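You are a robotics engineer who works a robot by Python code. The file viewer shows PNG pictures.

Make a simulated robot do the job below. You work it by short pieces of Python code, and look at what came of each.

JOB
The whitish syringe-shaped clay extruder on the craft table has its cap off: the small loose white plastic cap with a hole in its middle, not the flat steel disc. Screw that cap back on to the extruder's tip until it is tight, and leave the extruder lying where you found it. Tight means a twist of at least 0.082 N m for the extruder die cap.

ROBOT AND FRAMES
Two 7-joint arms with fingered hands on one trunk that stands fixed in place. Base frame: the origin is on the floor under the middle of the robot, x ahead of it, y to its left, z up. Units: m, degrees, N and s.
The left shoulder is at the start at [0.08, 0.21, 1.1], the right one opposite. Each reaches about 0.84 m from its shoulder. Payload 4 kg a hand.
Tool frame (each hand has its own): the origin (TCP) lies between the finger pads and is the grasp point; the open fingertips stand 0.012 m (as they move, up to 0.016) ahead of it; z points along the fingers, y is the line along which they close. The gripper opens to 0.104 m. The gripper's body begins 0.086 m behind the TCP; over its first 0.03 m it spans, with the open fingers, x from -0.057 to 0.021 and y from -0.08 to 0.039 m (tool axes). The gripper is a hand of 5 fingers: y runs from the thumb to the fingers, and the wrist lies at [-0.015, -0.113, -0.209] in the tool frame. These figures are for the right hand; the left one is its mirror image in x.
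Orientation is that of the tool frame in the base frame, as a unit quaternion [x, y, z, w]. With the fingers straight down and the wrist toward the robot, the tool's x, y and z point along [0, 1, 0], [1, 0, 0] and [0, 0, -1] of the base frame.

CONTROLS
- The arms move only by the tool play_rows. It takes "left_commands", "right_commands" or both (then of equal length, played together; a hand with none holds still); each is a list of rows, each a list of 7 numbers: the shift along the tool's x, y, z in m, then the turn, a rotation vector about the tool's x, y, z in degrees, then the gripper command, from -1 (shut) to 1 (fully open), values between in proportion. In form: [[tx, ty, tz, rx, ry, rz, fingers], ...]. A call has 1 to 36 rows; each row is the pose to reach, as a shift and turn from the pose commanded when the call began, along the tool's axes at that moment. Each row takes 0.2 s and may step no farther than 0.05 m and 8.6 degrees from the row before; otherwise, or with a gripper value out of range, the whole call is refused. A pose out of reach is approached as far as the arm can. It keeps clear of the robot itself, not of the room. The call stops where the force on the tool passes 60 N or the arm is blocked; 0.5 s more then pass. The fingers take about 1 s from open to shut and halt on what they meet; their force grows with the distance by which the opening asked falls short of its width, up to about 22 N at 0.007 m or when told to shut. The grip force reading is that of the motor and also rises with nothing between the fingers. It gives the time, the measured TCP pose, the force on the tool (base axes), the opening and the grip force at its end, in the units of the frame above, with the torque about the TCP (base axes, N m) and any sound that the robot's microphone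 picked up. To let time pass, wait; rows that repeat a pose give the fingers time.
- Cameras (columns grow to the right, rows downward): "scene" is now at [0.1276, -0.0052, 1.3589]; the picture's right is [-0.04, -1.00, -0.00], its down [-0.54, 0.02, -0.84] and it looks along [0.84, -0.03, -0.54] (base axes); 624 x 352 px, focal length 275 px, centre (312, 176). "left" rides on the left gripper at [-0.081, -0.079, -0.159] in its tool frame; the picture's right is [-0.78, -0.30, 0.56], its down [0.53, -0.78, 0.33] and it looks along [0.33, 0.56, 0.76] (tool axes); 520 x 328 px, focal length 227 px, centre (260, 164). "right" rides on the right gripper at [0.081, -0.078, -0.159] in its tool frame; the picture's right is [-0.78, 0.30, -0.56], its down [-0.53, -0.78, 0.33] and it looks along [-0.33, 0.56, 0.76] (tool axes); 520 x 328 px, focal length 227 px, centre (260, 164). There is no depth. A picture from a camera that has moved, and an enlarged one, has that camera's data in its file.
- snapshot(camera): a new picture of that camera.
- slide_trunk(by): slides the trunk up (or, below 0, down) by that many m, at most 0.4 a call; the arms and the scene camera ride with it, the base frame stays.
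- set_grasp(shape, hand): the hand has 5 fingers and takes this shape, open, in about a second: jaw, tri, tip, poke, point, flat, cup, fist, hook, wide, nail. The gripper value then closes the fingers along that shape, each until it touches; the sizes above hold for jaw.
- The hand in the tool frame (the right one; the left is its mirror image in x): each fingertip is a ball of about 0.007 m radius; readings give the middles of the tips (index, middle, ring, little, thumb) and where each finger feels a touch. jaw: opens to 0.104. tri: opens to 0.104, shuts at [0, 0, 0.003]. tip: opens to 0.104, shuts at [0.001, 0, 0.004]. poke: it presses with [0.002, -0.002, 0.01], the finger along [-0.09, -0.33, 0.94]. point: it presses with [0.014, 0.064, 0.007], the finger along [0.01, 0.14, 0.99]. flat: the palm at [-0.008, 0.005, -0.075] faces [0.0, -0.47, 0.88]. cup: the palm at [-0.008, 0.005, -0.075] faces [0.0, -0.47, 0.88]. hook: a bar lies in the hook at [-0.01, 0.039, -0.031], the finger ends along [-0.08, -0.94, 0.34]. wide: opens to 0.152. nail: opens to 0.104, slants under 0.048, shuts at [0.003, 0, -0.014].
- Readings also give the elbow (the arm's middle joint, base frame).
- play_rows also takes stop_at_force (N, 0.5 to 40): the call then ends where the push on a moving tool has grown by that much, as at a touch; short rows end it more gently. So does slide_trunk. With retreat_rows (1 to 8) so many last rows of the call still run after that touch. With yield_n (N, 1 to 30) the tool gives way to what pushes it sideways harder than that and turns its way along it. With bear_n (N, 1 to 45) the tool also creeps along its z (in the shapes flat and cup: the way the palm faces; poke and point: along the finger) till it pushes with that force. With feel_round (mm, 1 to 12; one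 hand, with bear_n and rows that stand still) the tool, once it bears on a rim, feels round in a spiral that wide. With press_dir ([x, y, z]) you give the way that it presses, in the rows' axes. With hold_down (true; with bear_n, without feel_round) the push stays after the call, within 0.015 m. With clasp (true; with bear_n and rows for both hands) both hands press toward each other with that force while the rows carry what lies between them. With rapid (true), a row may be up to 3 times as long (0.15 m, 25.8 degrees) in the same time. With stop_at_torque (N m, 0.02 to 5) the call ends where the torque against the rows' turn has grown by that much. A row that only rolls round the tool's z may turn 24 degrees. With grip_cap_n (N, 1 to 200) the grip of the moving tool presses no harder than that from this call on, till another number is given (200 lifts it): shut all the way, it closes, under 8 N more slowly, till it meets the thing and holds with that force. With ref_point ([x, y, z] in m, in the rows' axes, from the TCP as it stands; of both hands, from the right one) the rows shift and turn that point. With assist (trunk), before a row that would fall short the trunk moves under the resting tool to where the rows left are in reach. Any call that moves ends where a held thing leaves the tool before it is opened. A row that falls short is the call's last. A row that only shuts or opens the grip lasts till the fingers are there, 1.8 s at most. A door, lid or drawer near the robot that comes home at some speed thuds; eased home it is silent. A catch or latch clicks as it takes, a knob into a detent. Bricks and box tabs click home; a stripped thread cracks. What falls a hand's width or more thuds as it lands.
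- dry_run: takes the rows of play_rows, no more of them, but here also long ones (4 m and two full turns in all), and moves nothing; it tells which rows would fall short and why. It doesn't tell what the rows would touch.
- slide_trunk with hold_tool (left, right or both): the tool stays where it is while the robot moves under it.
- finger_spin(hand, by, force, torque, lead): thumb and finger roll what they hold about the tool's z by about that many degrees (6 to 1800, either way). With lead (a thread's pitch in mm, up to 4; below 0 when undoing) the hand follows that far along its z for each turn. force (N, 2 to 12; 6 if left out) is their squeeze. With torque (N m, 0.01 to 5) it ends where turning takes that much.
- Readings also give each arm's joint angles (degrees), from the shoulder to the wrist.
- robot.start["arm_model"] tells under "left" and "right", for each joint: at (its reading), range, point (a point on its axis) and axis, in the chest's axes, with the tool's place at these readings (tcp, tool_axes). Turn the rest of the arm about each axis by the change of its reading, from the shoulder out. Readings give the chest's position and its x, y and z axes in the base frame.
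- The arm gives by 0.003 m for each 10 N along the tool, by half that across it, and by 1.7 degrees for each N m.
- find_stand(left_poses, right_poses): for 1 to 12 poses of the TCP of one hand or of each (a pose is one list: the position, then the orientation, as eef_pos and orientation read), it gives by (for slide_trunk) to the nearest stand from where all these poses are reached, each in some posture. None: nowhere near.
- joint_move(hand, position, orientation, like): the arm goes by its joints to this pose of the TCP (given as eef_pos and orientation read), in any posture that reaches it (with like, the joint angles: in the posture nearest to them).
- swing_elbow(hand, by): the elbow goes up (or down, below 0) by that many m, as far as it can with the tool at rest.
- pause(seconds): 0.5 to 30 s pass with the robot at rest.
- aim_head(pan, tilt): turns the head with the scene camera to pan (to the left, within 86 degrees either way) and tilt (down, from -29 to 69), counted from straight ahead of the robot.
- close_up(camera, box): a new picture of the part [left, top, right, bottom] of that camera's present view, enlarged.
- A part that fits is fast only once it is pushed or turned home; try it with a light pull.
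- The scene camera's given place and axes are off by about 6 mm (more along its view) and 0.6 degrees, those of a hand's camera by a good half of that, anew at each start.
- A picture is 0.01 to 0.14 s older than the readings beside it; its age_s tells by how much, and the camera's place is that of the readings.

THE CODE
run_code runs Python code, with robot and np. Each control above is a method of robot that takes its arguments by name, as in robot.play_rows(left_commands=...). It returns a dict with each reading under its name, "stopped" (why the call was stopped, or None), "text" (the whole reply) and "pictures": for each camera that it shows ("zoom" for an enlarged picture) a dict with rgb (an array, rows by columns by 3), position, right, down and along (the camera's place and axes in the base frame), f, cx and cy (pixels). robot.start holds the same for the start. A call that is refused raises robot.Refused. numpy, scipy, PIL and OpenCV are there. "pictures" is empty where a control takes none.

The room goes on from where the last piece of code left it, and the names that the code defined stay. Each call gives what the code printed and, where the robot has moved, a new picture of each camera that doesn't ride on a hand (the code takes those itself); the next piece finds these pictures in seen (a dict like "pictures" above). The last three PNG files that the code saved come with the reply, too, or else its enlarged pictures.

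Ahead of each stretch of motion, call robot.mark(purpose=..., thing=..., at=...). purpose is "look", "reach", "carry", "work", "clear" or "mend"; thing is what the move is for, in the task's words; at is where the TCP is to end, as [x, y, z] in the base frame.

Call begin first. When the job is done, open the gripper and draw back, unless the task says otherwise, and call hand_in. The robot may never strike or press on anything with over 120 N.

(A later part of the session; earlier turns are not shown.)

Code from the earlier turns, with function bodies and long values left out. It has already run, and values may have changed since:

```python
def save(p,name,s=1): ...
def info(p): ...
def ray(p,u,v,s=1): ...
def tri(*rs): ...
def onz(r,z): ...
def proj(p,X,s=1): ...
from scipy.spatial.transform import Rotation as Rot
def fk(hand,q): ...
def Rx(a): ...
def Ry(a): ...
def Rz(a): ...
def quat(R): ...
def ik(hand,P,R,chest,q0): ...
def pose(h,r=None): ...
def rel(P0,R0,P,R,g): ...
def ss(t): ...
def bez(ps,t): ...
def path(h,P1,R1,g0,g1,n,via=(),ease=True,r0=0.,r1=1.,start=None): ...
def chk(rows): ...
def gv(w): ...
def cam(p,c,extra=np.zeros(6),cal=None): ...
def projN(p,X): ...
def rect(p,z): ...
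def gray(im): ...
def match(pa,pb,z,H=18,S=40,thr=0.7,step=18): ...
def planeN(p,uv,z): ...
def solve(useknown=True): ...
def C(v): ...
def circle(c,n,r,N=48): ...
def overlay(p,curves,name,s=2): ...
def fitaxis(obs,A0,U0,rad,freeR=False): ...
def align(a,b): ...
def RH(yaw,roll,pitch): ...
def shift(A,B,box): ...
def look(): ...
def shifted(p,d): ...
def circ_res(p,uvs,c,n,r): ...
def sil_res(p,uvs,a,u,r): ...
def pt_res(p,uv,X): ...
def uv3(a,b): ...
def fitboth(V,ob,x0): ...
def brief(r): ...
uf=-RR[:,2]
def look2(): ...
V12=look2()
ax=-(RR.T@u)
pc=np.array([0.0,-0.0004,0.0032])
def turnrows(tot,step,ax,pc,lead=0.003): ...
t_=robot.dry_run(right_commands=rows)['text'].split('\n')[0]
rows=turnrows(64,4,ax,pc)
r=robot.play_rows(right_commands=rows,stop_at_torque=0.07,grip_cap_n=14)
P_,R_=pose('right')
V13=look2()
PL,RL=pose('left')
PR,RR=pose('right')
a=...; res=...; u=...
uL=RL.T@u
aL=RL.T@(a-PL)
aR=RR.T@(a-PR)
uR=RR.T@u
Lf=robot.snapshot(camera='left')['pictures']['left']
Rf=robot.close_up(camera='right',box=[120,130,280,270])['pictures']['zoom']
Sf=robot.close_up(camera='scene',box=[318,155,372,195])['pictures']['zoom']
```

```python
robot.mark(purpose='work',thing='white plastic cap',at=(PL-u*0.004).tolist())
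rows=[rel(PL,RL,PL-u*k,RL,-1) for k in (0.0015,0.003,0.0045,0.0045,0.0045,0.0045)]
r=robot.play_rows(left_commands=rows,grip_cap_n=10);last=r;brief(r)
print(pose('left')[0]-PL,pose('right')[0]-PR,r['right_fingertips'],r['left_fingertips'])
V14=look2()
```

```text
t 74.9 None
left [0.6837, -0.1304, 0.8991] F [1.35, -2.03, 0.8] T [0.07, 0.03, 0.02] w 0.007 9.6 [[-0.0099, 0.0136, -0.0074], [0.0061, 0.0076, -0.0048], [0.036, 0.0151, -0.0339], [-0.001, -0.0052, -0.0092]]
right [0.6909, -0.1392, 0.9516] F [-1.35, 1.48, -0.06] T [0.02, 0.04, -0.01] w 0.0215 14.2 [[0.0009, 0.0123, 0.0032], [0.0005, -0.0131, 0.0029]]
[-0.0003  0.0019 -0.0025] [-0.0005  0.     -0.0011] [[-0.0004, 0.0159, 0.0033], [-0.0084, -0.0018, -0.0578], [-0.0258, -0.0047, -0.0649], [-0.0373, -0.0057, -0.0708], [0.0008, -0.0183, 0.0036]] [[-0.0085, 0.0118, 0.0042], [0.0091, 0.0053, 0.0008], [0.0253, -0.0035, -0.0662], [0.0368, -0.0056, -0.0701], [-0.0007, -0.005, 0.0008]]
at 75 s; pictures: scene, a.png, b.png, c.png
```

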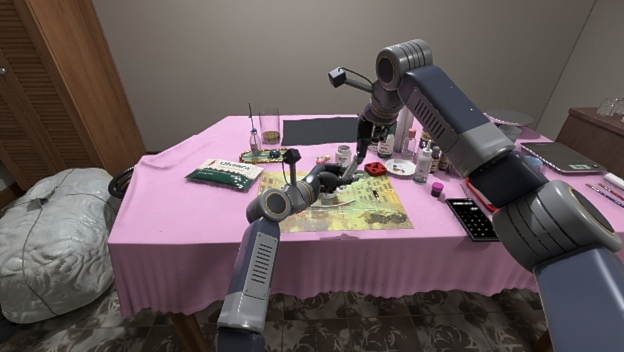

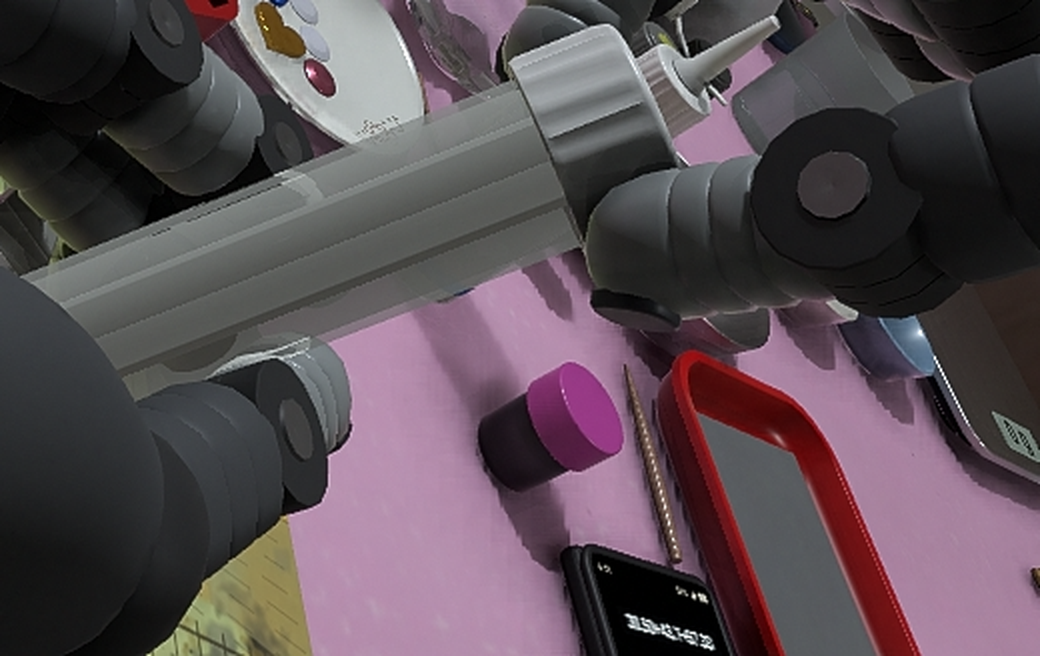

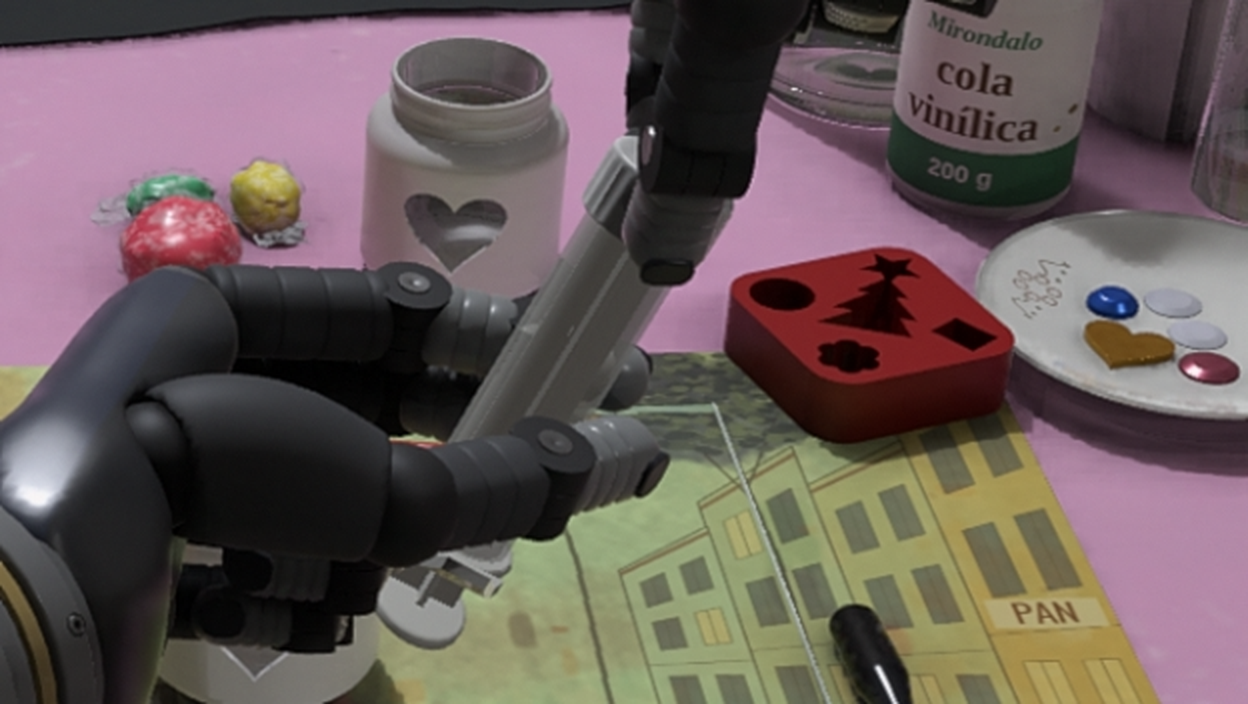

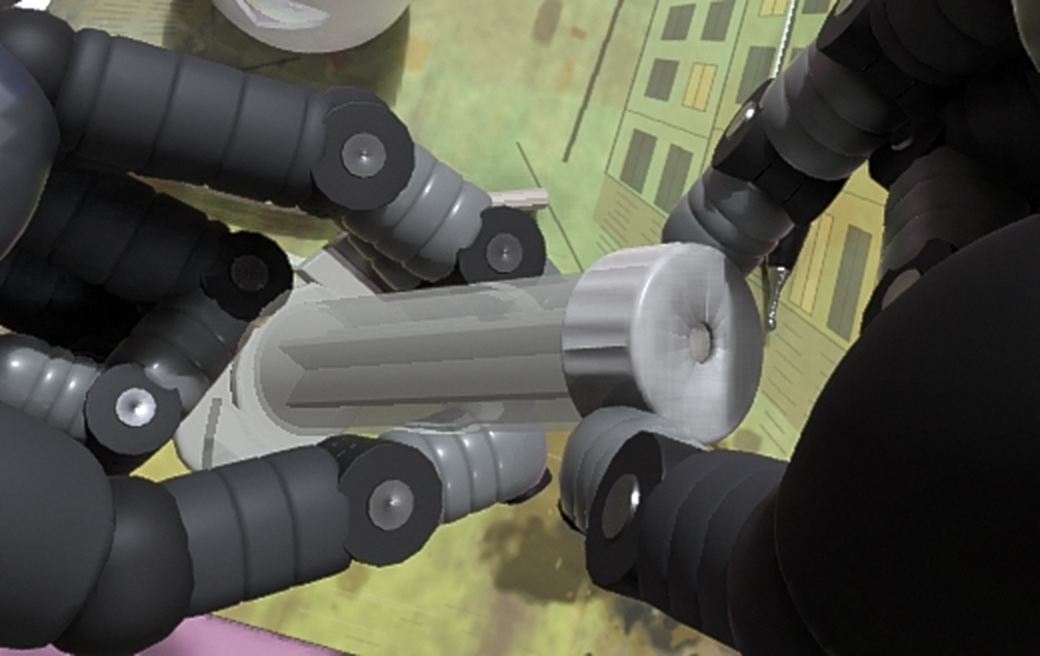

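```python
PL,RL=pose('left');PR,RR=pose('right')
a,u,rr,res=fitaxis([(V14[0],[(30,272),(350,143),(500,85),(360,328),(460,290),(570,249)]),(V14[1],[(580,222),(515,330),(455,432),(668,293),(612,380)]),(V14[2],[(400,294),(540,278),(380,431),(560,427)])],np.array([0.684,-0.125,0.925]),[0.1,-0.4,0.9],0.0103,True)
print(a,u,res);uL=RL.T@u;aL=RL.T@(a-PL);print('in left',uL,aL-uL*aL[0]/uL[0]);aR=RR.T@(a-PR);uR=RR.T@u;print('in right',uR,aR+uR*(0.003-aR[2])/uR[2])
ccw=a+u*((PR+RR@np.array([0,0,0.003])-a)@u)
u1=u+np.array([0.0,0.03,0]);u1/=np.linalg.norm(u1)
RLf=align(RL@np.array([-1,0,0.02]),u1)@RL
PLf=ccw-u1*0.046-RLf@np.array([0,0.001,0.001])
print(PLf,RL.T@(PLf-PL),Rot.from_matrix(RL.T@RLf).as_rotvec(degrees=True))
rows=[[0,0,0,0,0,0,gv(0.022)],[0,0,0,0,0,0,gv(0.034)]]+path('left',PLf,RLf,gv(0.034),gv(0.032),6)
print(chk(rows),robot.dry_run(left_commands=rows)['text'].split('\n')[0])
robot.mark(purpose='mend',thing='clay extruder',at=PLf.tolist())
r=robot.play_rows(left_commands=rows);last=r;brief(r)
print(pose('left')[0]-PLf,r['right_fingertips'],r['left_fingertips'])
V15=look2()
```

```text
[ 0.6864 -0.124   0.9252] [ 0.0612 -0.433   0.8993] [-0.3 -0.1 -0.2  0.3  0.2  0.3  0.1  0.2  0.   0.2 -0.2  0.1  0.3 -0.3
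 -0.6 -0.1  0.1  0.  -0.1 -0. ]
in left [-0.9532 -0.0521  0.2977] [ 0.      0.0035 -0.0177]
in right [-0.2908  0.0081 -0.9567] [ 0.0028 -0.003   0.003 ]
[ 0.6842 -0.1164  0.9087] [-0.0075  0.0019 -0.0151] [ 0.0562 14.6285  2.8085]
(np.float64(0.0035), np.float64(3.03)) every row is in reach
t 78.8 None
left [0.6826, -0.117, 0.9071] F [0.0, 0.2, -0.1] T [0.02, 0.0, 0.04] w 0.0315 0.1 []
right [0.6911, -0.1398, 0.9533] F [-0.2, -0.3, 0.7] T [-0.02, 0.01, -0.01] w 0.0216 13.7 [[0.0003, 0.0117, 0.0035], [-0.0004, -0.0132, 0.0017]]
[-0.0016 -0.0006 -0.0016] [[-0.0003, 0.0151, 0.0037], [-0.0084, -0.0018, -0.0578], [-0.0258, -0.0047, -0.0649], [-0.0373, -0.0057, -0.0708], [-0.0008, -0.0178, 0.0014]] [[-0.0085, 0.0224, 0.0042], [0.0094, 0.0231, 0.0041], [0.0248, -0.0072, -0.0544], [0.0363, -0.0072, -0.0621], [0.001, -0.0241, 0.0022]]
at 79 s; pictures: scene, a.png, b.png, c.png
```

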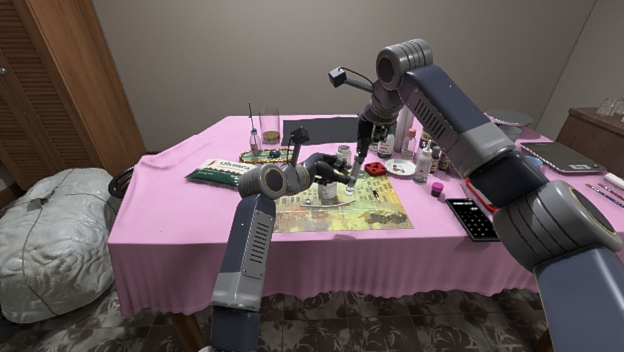

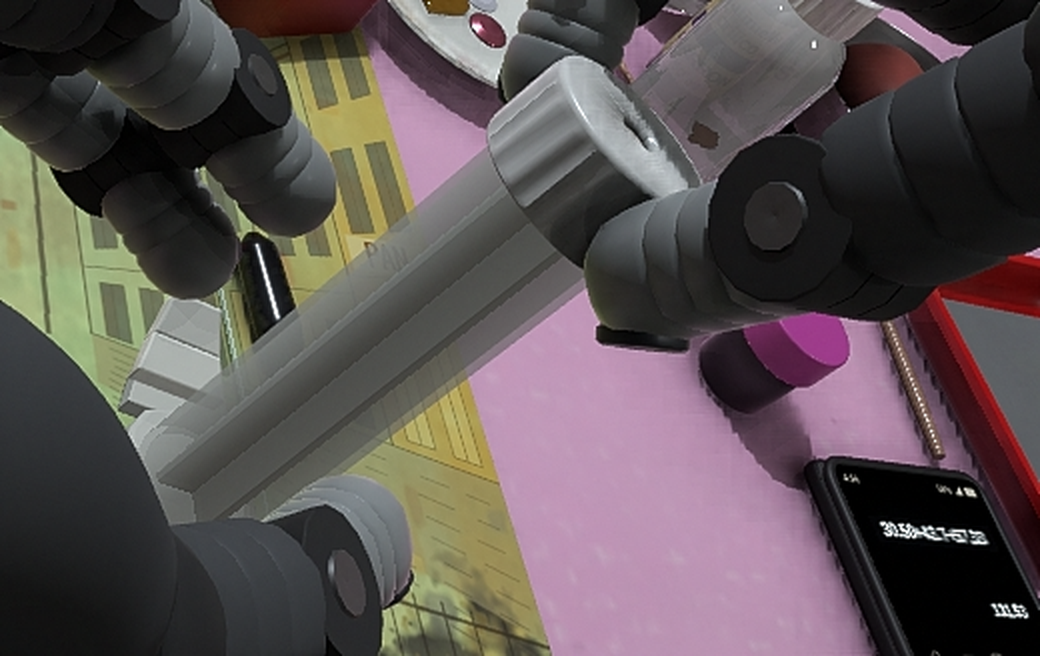

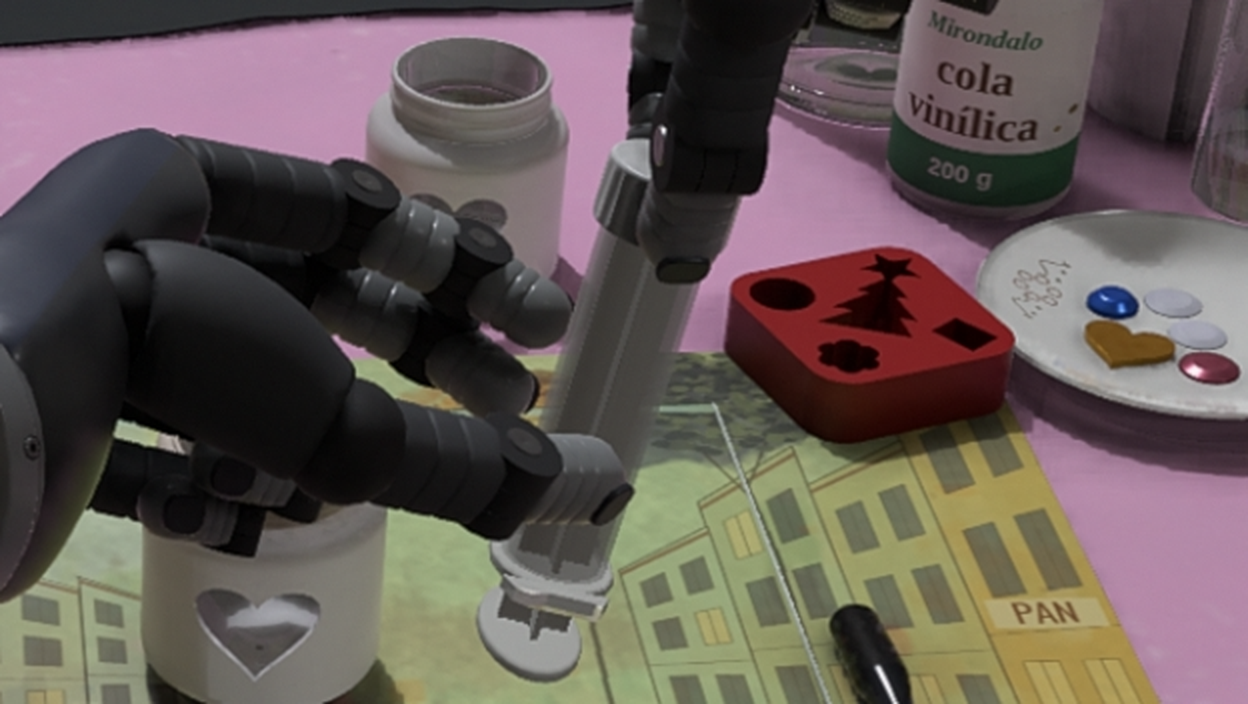

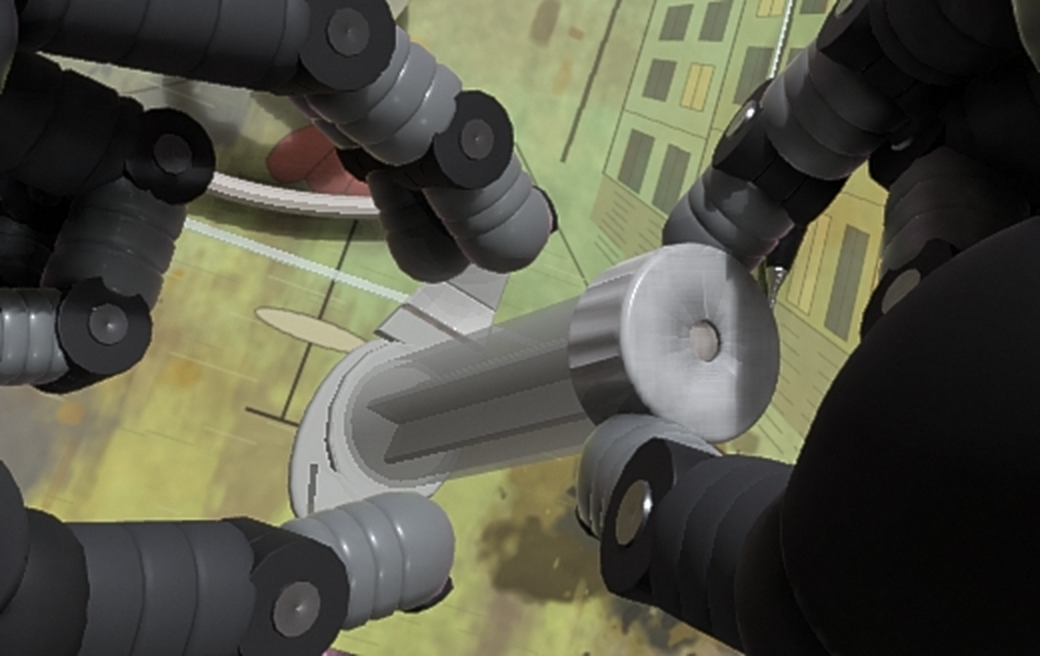

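```python
PL,RL=pose('left');PR,RR=pose('right')
a,u,rr,res=fitaxis([(V15[0],[(260,340),(400,220),(485,147),(380,446),(480,366),(575,294)]),(V15[1],[(600,230),(572,320),(545,415),(696,290),(668,385),(620,540)]),(V15[2],[(500,325),(570,299),(480,474),(570,454)])],np.array([0.684,-0.132,0.925]),[0.08,-0.2,0.97],0.0103,True)
print(a,u,res);uL=RL.T@u;aL=RL.T@(a-PL);print('in left',uL,aL-uL*aL[0]/uL[0]);aR=RR.T@(a-PR);uR=RR.T@u;print('in right',uR,aR+uR*(0.003-aR[2])/uR[2])
V16=look2()
for k in range(3):print(shift(V15[k],V16[k],[(250,330,480,420),(480,540,620,690),(300,350,480,480)][k]))
ft=np.array(last['left_fingertips'])
for p,nm in zip(V16,'abc'):overlay(p,[circle(a,u,0.0103),circle(a-0.05*u,u,0.0103)]+[circle(PL+RL@ft[k],PL+RL@ft[k]-p['position'],0.007) for k in (0,1,4)],nm+'.png')
```

```text
[ 0.6854 -0.1321  0.9249] [ 0.094  -0.1985  0.9756] [-0.1 -0.2 -0.2  0.4  0.1  0.2 -0.2  0.1 -0.1 -0.2  0.  -0.   0.3  0.5
 -0.1 -0.4  0.  -0.  -0.  -0.  -0. ]
in left [-0.981   0.0533 -0.1865] [ 0.     -0.0006  0.0114]
in right [-0.0472  0.0027 -0.9989] [ 0.0016 -0.0032  0.003 ]
(array([0.01, 0.03], dtype=float32), 1.0)
(array([0.01, 0.02], dtype=float32), 1.0)
(array([-0.02, -0.03], dtype=float32), 1.0)
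at 79 s; pictures: a.png, b.png, c.png
```

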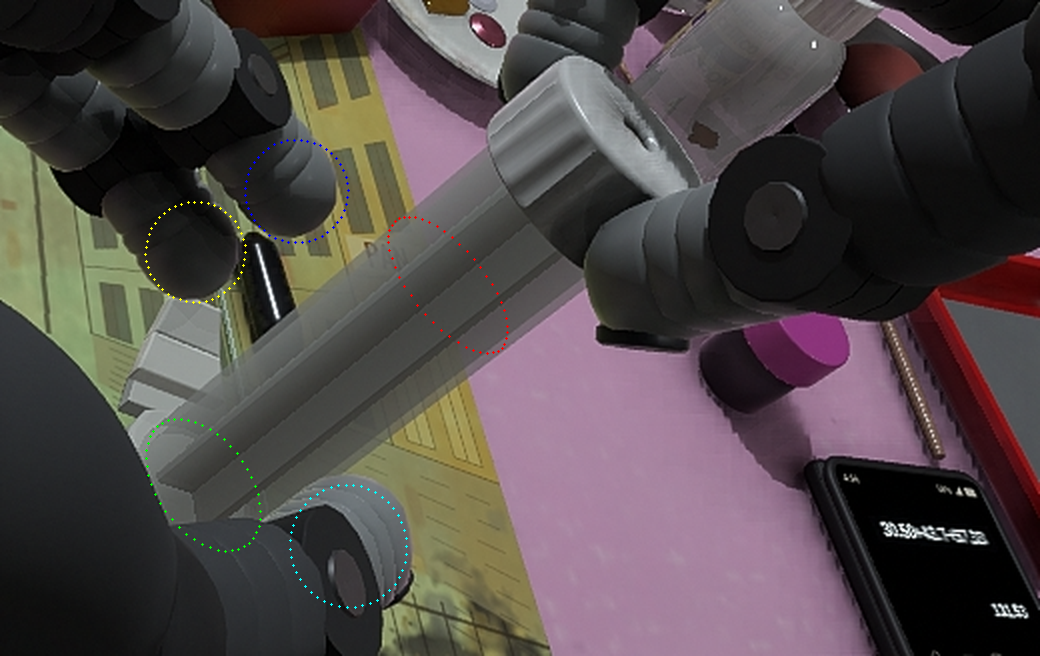

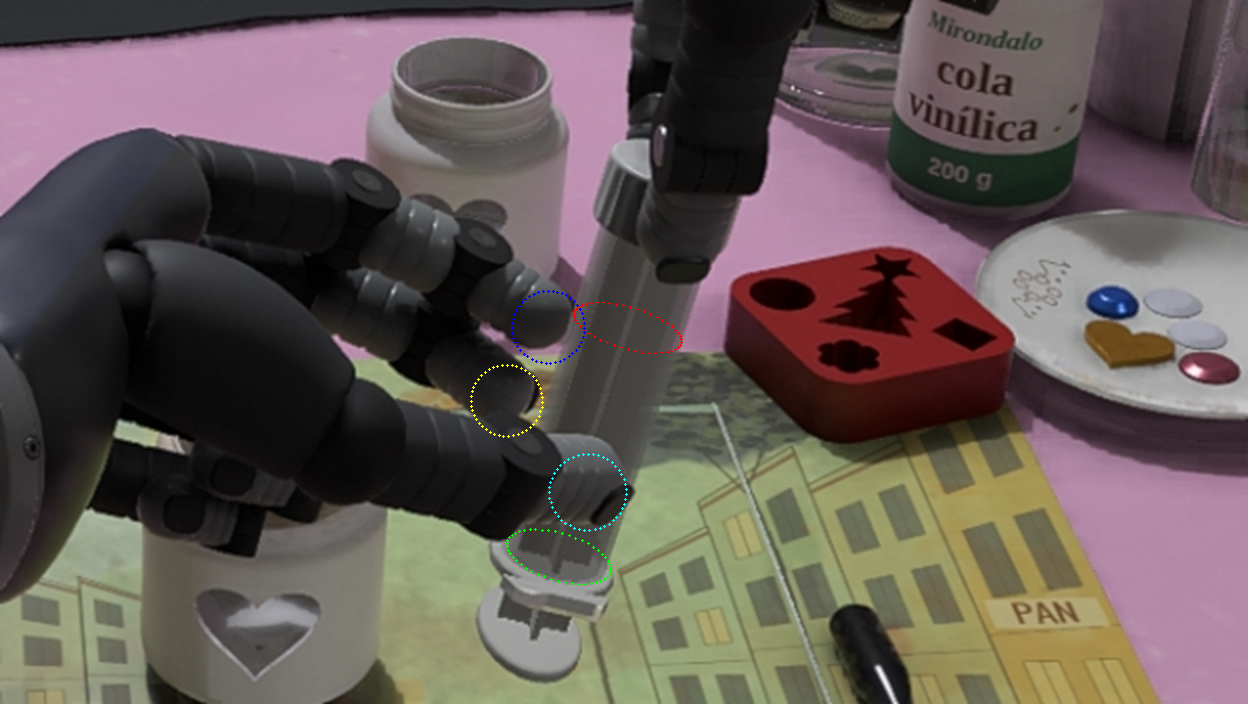

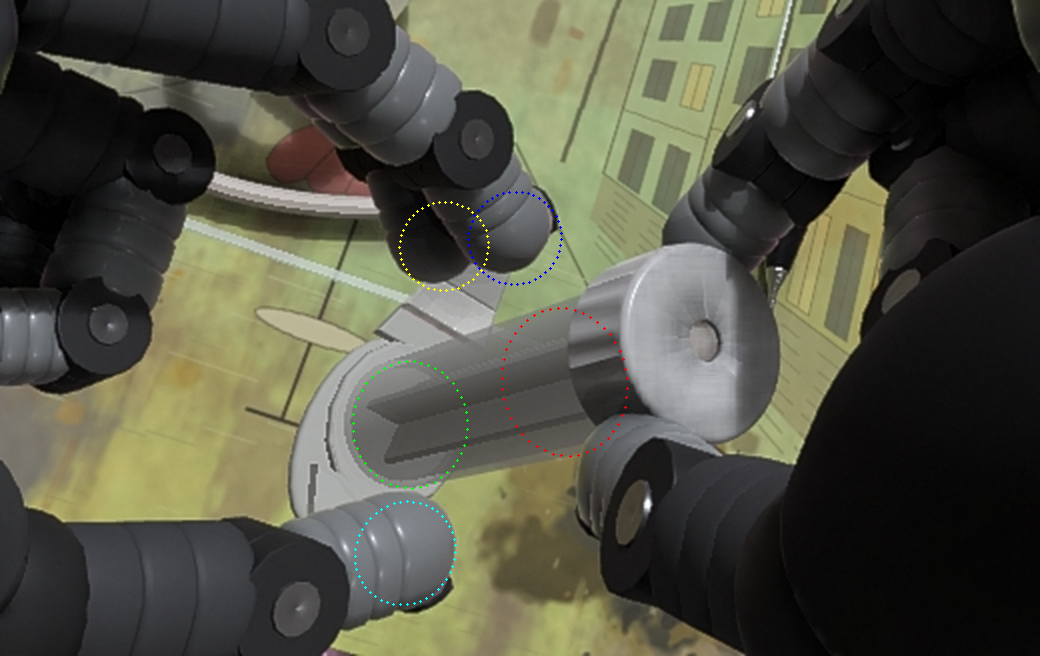

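```python
ccw=a+u*((PR+RR@np.array([0,0,0.003])-a)@u)
def onplane(r,p0,n): o,d=r;return o+d*((p0-o)@n)/(d@n)
wc=ccw-u*0.071
for nm,p,uv in(('near',V16[1],(604,606)),('far',V16[0],(192,305))):
    X=onplane(ray(p,*uv,2),wc,u);w=RL.T@(X-wc);print(nm,w,np.linalg.norm(w),np.degrees(np.arctan2(w[2],w[1])))
RLf=align(RL@np.array([-1,0,0.05]),u)@RL
PLf=ccw-u*0.045-RLf@np.array([0,0.001,-0.0015])
print(PLf,RL.T@(PLf-PL),Rot.from_matrix(RL.T@RLf).as_rotvec(degrees=True))
rl=path('left',PLf,RLf,gv(0.034),gv(0.032),7)
ax=-(RR.T@u);pc=np.array([0.0,-0.001,0.003])
rr_=[]
for i in range(1,8):
    k=-30*(0.5*i/7+0.5*ss(i/7));Rr=Rot.from_rotvec(ax*k,degrees=True)
    rr_.append([*map(float,pc-Rr.apply(pc)),*map(float,ax*k),-1])
print(chk(rl),chk(rr_),robot.dry_run(left_commands=rl,right_commands=rr_)['text'].split('\n')[0])
```

```text
near [-0.0012 -0.0283 -0.002 ] 0.028345161548619293 -176.0161826492123
far [0.0006 0.0268 0.0043] 0.02713200884295842 9.141421729502328
[ 0.6829 -0.1301  0.907 ] [-0.0049 -0.0014  0.012 ] [ -0.1539 -13.6118  -3.0788]
(np.float64(0.0023), np.float64(2.48)) (np.float64(0.0001), np.float64(5.34)) every row is in reach
at 79 s; pictures: scene
```

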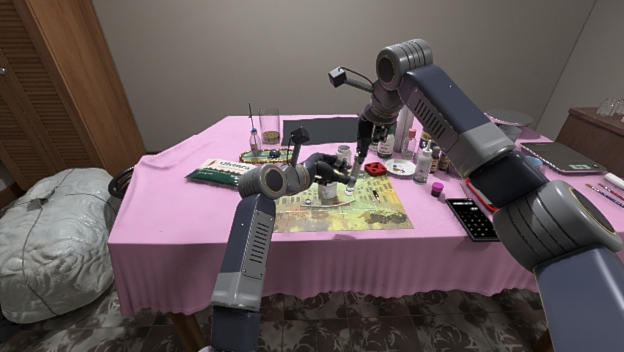

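```python
robot.mark(purpose='mend',thing='clay extruder',at=PLf.tolist())
r=robot.play_rows(left_commands=path('left',PLf,RLf,gv(0.032),gv(0.031),5));last=r;brief(r)
PL,RL=pose('left');print(PL-PLf,r['left_fingertips'])
uL=RL.T@u;aL=RL.T@(a-PL);print('in left',uL,aL-uL*aL[0]/uL[0])
V17=look2()
```

```text
t 80.2 None
left [0.6832, -0.1297, 0.9079] F [0.2, -0.3, 0.5] T [0.01, 0.02, 0.02] w 0.0315 0.1 []
right [0.6911, -0.1399, 0.9533] F [-0.2, 0.9, 0.4] T [0.01, 0.02, -0.01] w 0.0214 14.5 [[0.0013, 0.0123, 0.0026], [0.0004, -0.0121, 0.0025]]
[0.0003 0.0004 0.0009] [[-0.0085, 0.0224, 0.0042], [0.0094, 0.0231, 0.0041], [0.0248, -0.0072, -0.0544], [0.0363, -0.0072, -0.0621], [0.001, -0.0241, 0.0022]]
in left [-0.9988  0.0076  0.0485] [ 0.      0.0007 -0.001 ]
at 80 s; pictures: scene, a.png, b.png, c.png
```

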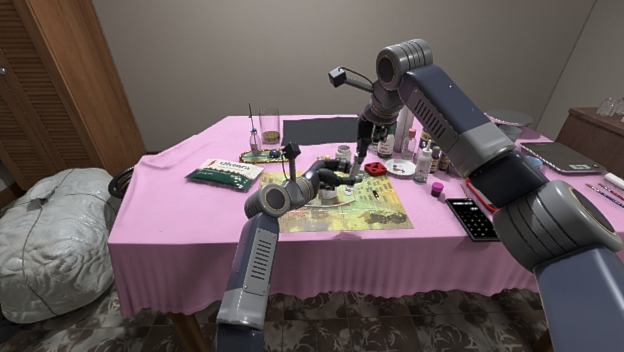

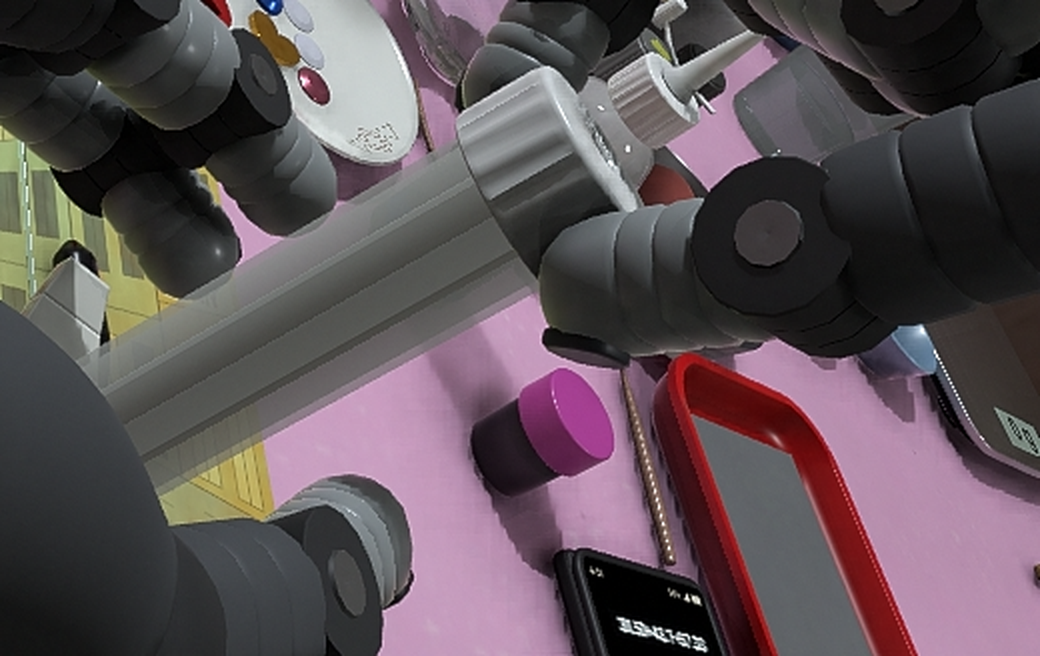

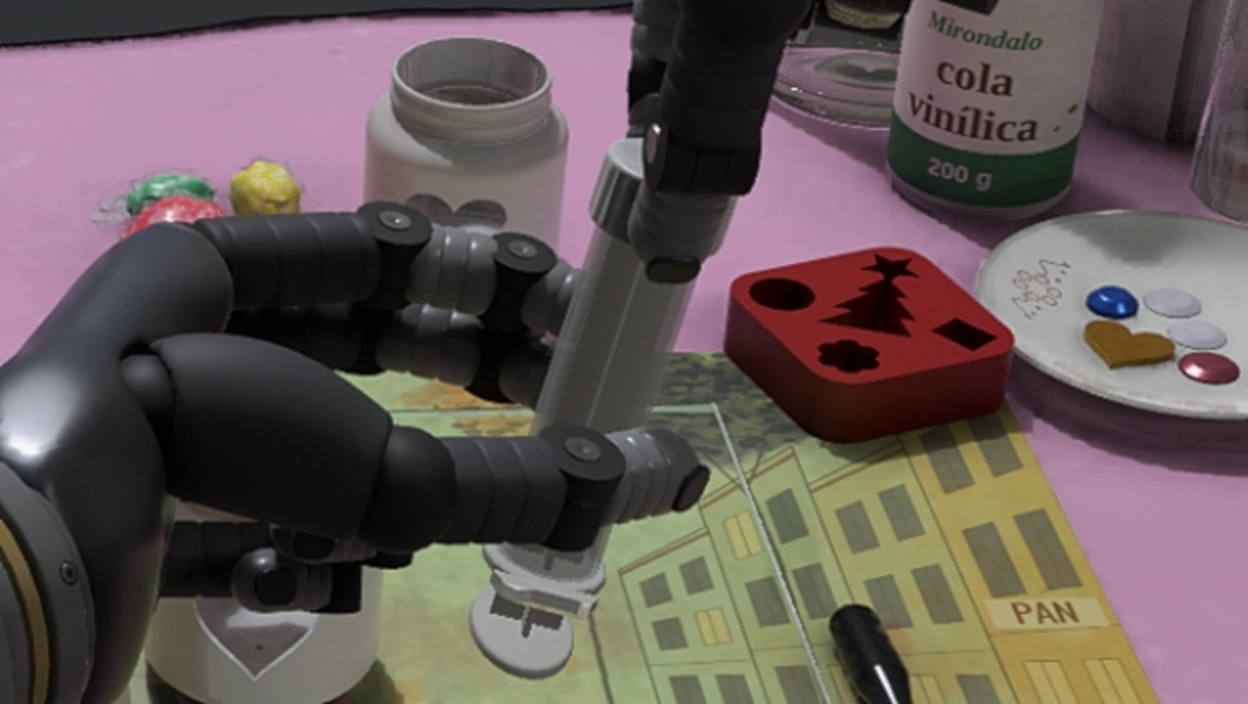

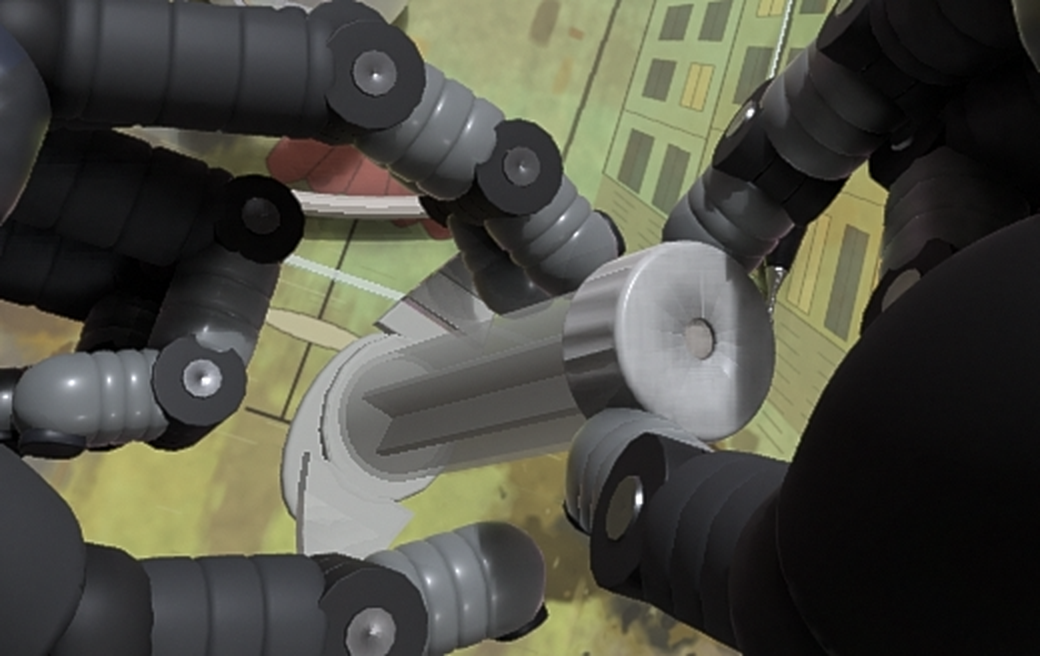

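```python
PL,RL=pose('left');PR,RR=pose('right')
a,u,rr,res=fitaxis([(V17[0],[(110,342),(330,209),(450,144),(230,458),(400,364),(520,292)]),(V17[1],[(595,232),(565,322),(536,418),(692,290),(662,385),(612,540)]),(V17[2],[(500,317),(560,296),(470,467),(560,451)])],np.array([0.684,-0.132,0.925]),[0.08,-0.2,0.97],0.0103,True)
print(a,u,res);uL=RL.T@u;aL=RL.T@(a-PL);print('in left',uL,aL-uL*aL[0]/uL[0]);aR=RR.T@(a-PR);uR=RR.T@u;print('in right',uR,aR+uR*(0.003-aR[2])/uR[2])
for n_,obs in {'iDIP':((262,76),(520,166),(523,251)),'tIP':((349,583),(376,635),(586,451))}.items():
    X,e=tri(ray(V17[0],*obs[0],2),ray(V17[2],*obs[1],2),ray(V17[1],*obs[2],2));print(n_,RL.T@(X-PL),e)
```

```text
[ 0.686  -0.1314  0.925 ] [ 0.091  -0.2117  0.9731] [-0.1  0.  -0.7  0.3  0.2 -0.4 -0.2  0.2  0.1 -0.1  0.1  0.1  0.3  0.4
 -0.2 -0.  -0.  -0.   0.  -0.1 -0. ]
in left [-0.9981  0.0029  0.0615] [ 0.      0.0015 -0.0018]
in right [-0.061   0.0017 -0.9981] [ 0.0021 -0.0027  0.003 ]
iDIP [-0.0179  0.0294 -0.0123] [0.0009, 0.0004, 0.0007]
tIP [-0.0092 -0.0349 -0.0185] [0.0006, 0.0001, 0.0005]
at 80 s; pictures: none, as the robot has not moved
```

```python
r=robot.play_rows(left_commands=[[0,0,0,0,0,0,gv(0.024)],[0,0,0,0,0,0,-1],[0,0,0,0,0,0,-1]],grip_cap_n=20);last=r;brief(r)
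print(r['right_fingertips'],r['left_fingertips'])
V18=look2()
```

```text
t 81.7 None
left [0.6833, -0.1294, 0.9082] F [0.09, -0.09, 0.13] T [0.0, -0.02, 0.0] w 0.02 20.1 [[-0.0083, 0.0123, 0.0026], [0.0092, 0.0118, 0.0031], [-0.0004, -0.0091, 0.0018]]
right [0.691, -0.1398, 0.9532] F [-0.09, -0.02, -0.06] T [0.03, -0.01, -0.01] w 0.0215 13.9 [[0.0, 0.0125, 0.0028], [-0.0012, -0.0134, 0.0027]]
[[-0.0003, 0.0151, 0.0037], [-0.0084, -0.0018, -0.0578], [-0.0258, -0.0047, -0.0649], [-0.0373, -0.0057, -0.0708], [-0.0013, -0.0182, 0.0019]] [[-0.0083, 0.0163, 0.0034], [0.0105, 0.0161, 0.0031], [0.0251, -0.0066, -0.0621], [0.0354, -0.007, -0.0681], [-0.0005, -0.0139, 0.0021]]
at 82 s; pictures: scene, a.png, b.png, c.png
```

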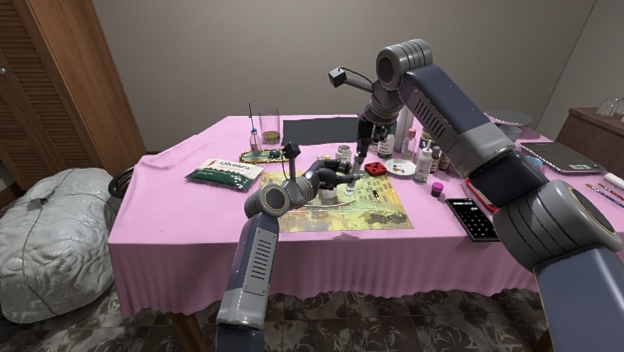

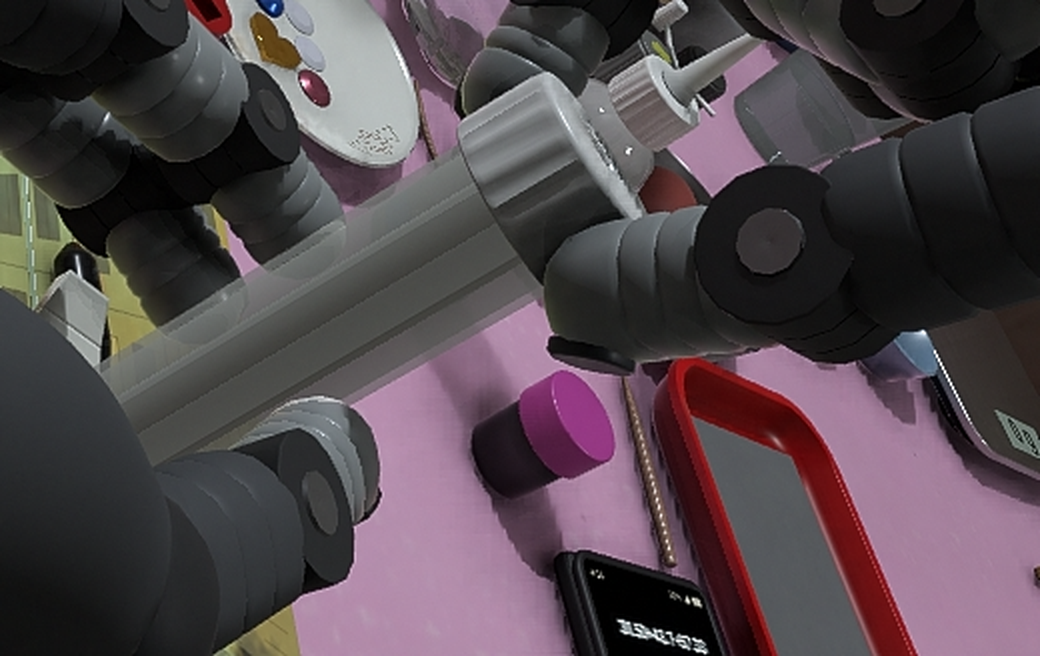

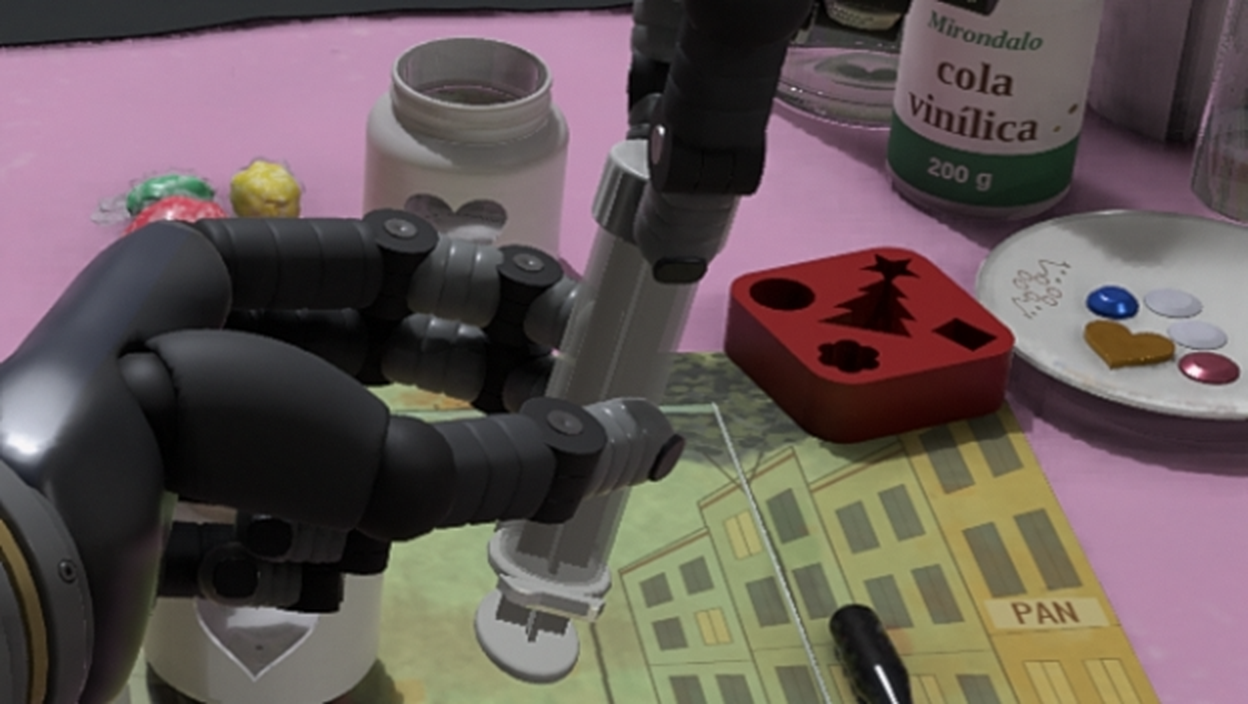

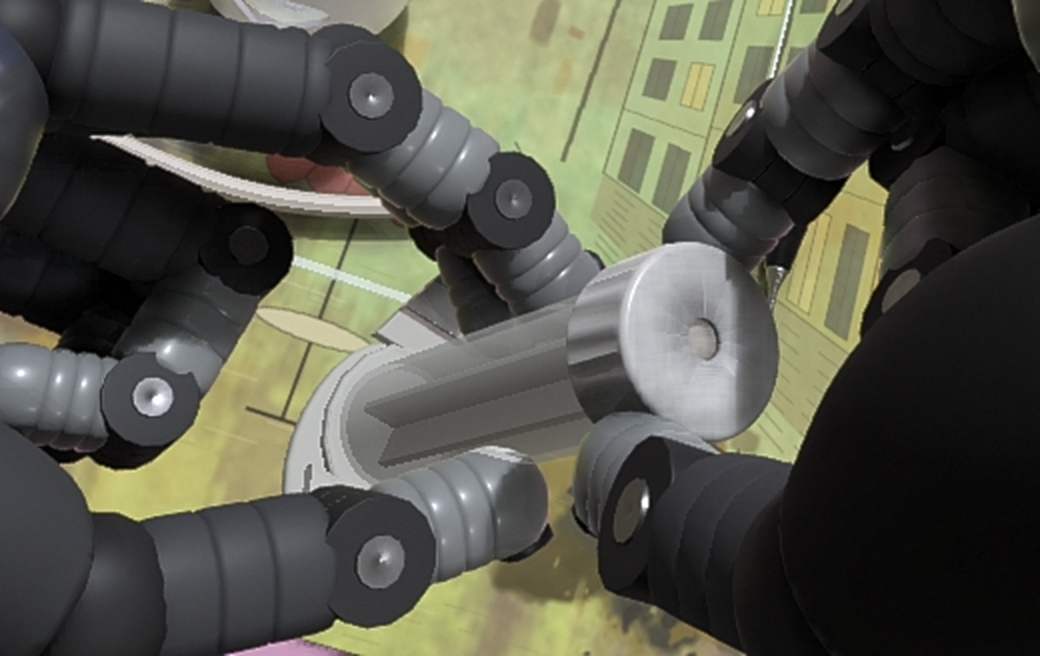

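```python
PR,RR=pose('right');PL,RL=pose('left')
ax=np.array([0.05,0,1.]);ax/=np.linalg.norm(ax);pc=np.array([-0.0005,-0.001,0.003])
rows=turnrows(36,3,ax,pc)
print(robot.dry_run(right_commands=rows)['text'].split('\n')[0])
robot.mark(purpose='work',thing='white plastic cap',at=PR.tolist())
r=robot.play_rows(right_commands=rows,stop_at_torque=0.07,grip_cap_n=18);last=r;brief(r)
P_,R_=pose('right');print(RR.T@(P_-PR),Rot.from_matrix(RR.T@R_).as_rotvec(degrees=True),r['right_joint angles']);print(r['text'].split('head pan')[-1])
print(r['right_fingertips'],r['left_fingertips'])
V19=look2()
```

```text
every row is in reach
t 83.3 stopped in row 5 (right hand): the torque grew by the amount asked; the commanded pose is now the measured one
left [0.6833, -0.1295, 0.9083] F [0.5, -0.5, -0.1] T [0.03, -0.03, -0.06] w 0.0197 19.7 [[-0.0082, 0.0119, 0.0024], [0.009, 0.012, 0.0029], [0.0004, -0.009, 0.002]]
right [0.6911, -0.14, 0.953] F [-0.5, -0.1, -0.7] T [0.03, 0.03, 0.07] w 0.0204 18.4 [[-0.0001, 0.012, 0.0029], [-0.0017, -0.013, 0.0018]]
[-0.0002  0.0001  0.0002] [ 0.4846  0.1807 11.9204] [11.5, 98.9, -59.2, 40.2, 55.2, -91.9, 44.4]
, tilt: [-2.2, 32.7]
stopped in row 5 (right hand): the torque grew by the amount asked; the commanded pose is now the measured one
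[[0.0002, 0.0163, 0.0035], [-0.0084, -0.0018, -0.0578], [-0.0258, -0.0047, -0.0649], [-0.0373, -0.0057, -0.0708], [-0.0022, -0.0173, 0.0012]] [[-0.0083, 0.0163, 0.0034], [0.0096, 0.0163, 0.0035], [0.0252, -0.0046, -0.0648], [0.0373, -0.0047, -0.0711], [-0.0001, -0.0133, 0.0019]]
at 83 s; pictures: scene, a.png, b.png, c.png
```

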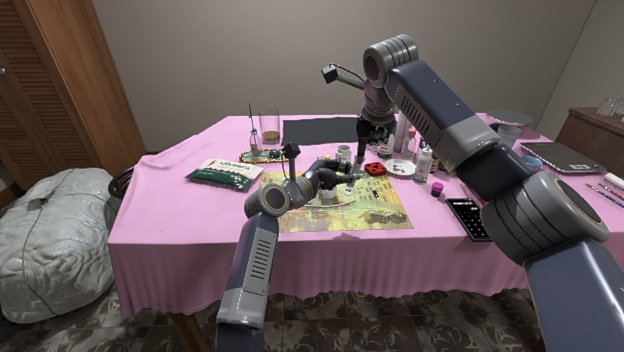

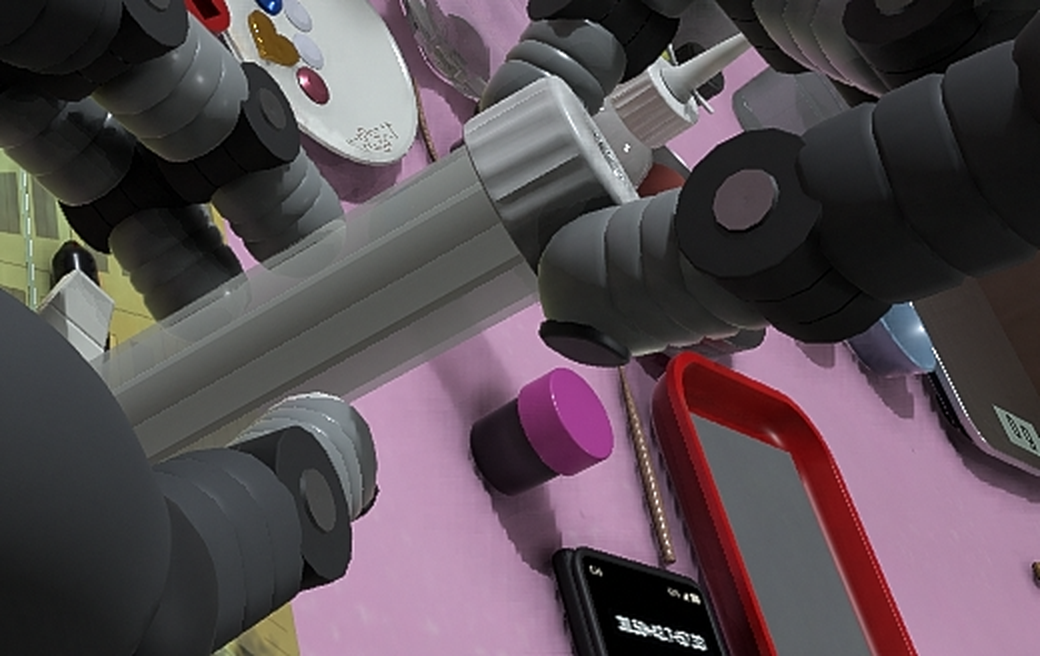

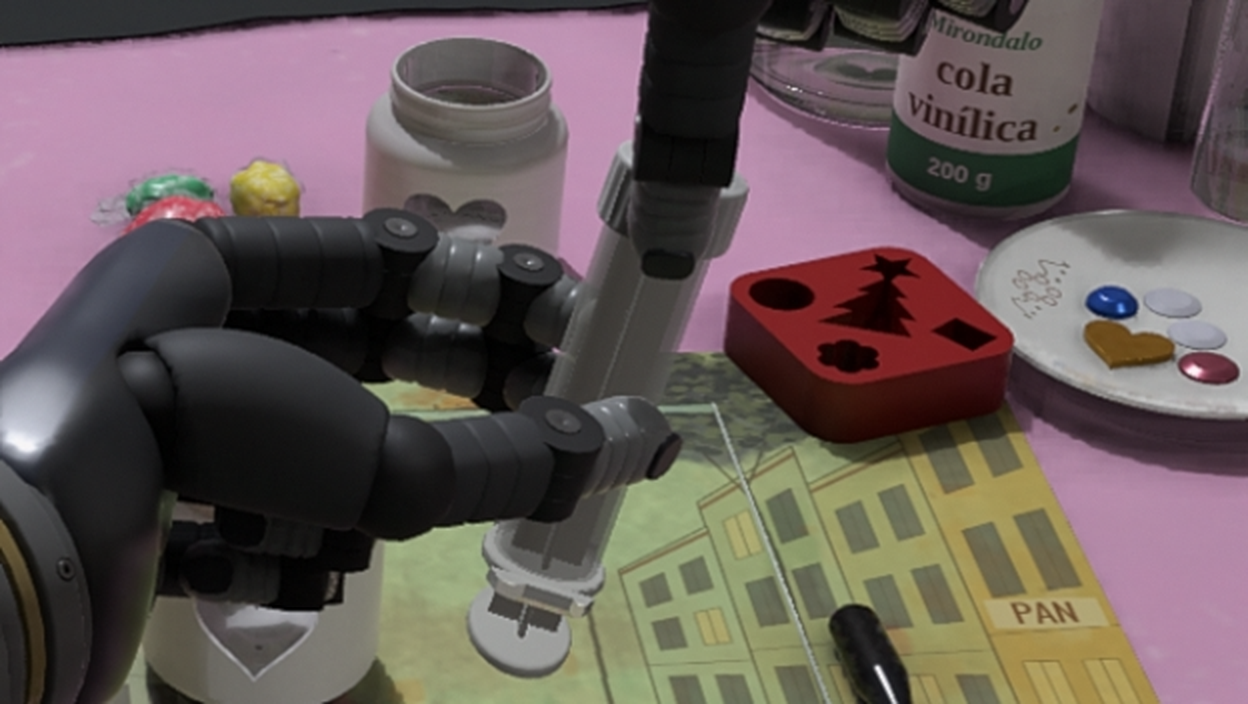

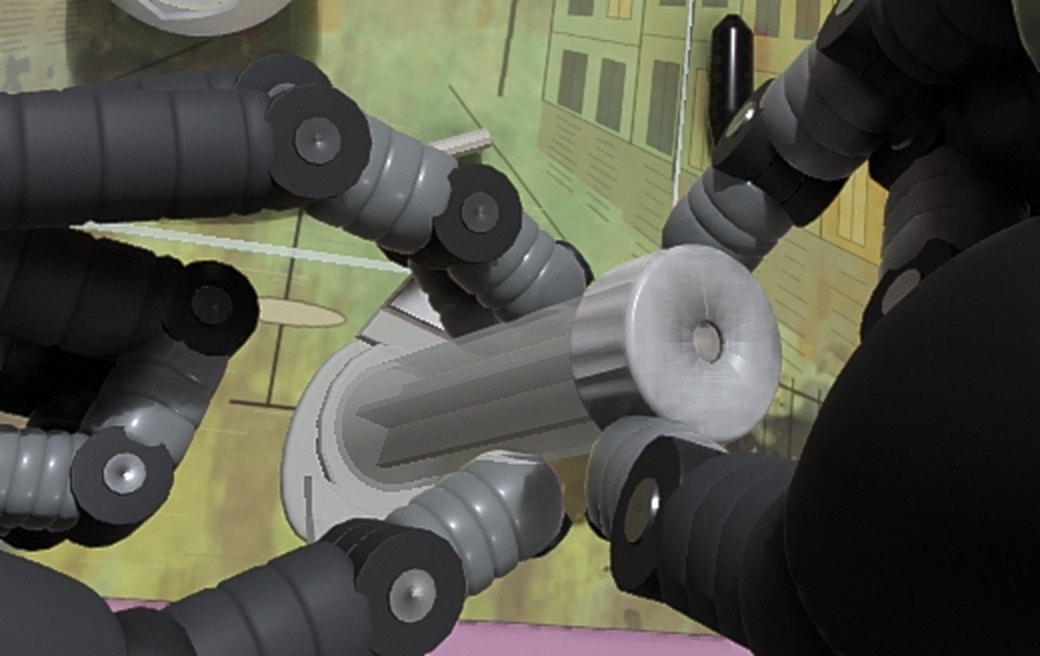

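```python
x=robot.snapshot(camera='scene');print(x['text']);print(x.keys())
x=robot.dry_run(right_commands=[[0,0,0,0,0,1,-1]]);print(x.keys())
```

```text
taken
dict_keys(['stopped', 'text', 'taken', 'pictures'])
dict_keys(['stopped', 'text', 'every row is in reach', 'right fingertips at the last pose, as now bent (base frame)', 'pictures'])
at 83 s; pictures: scene
```

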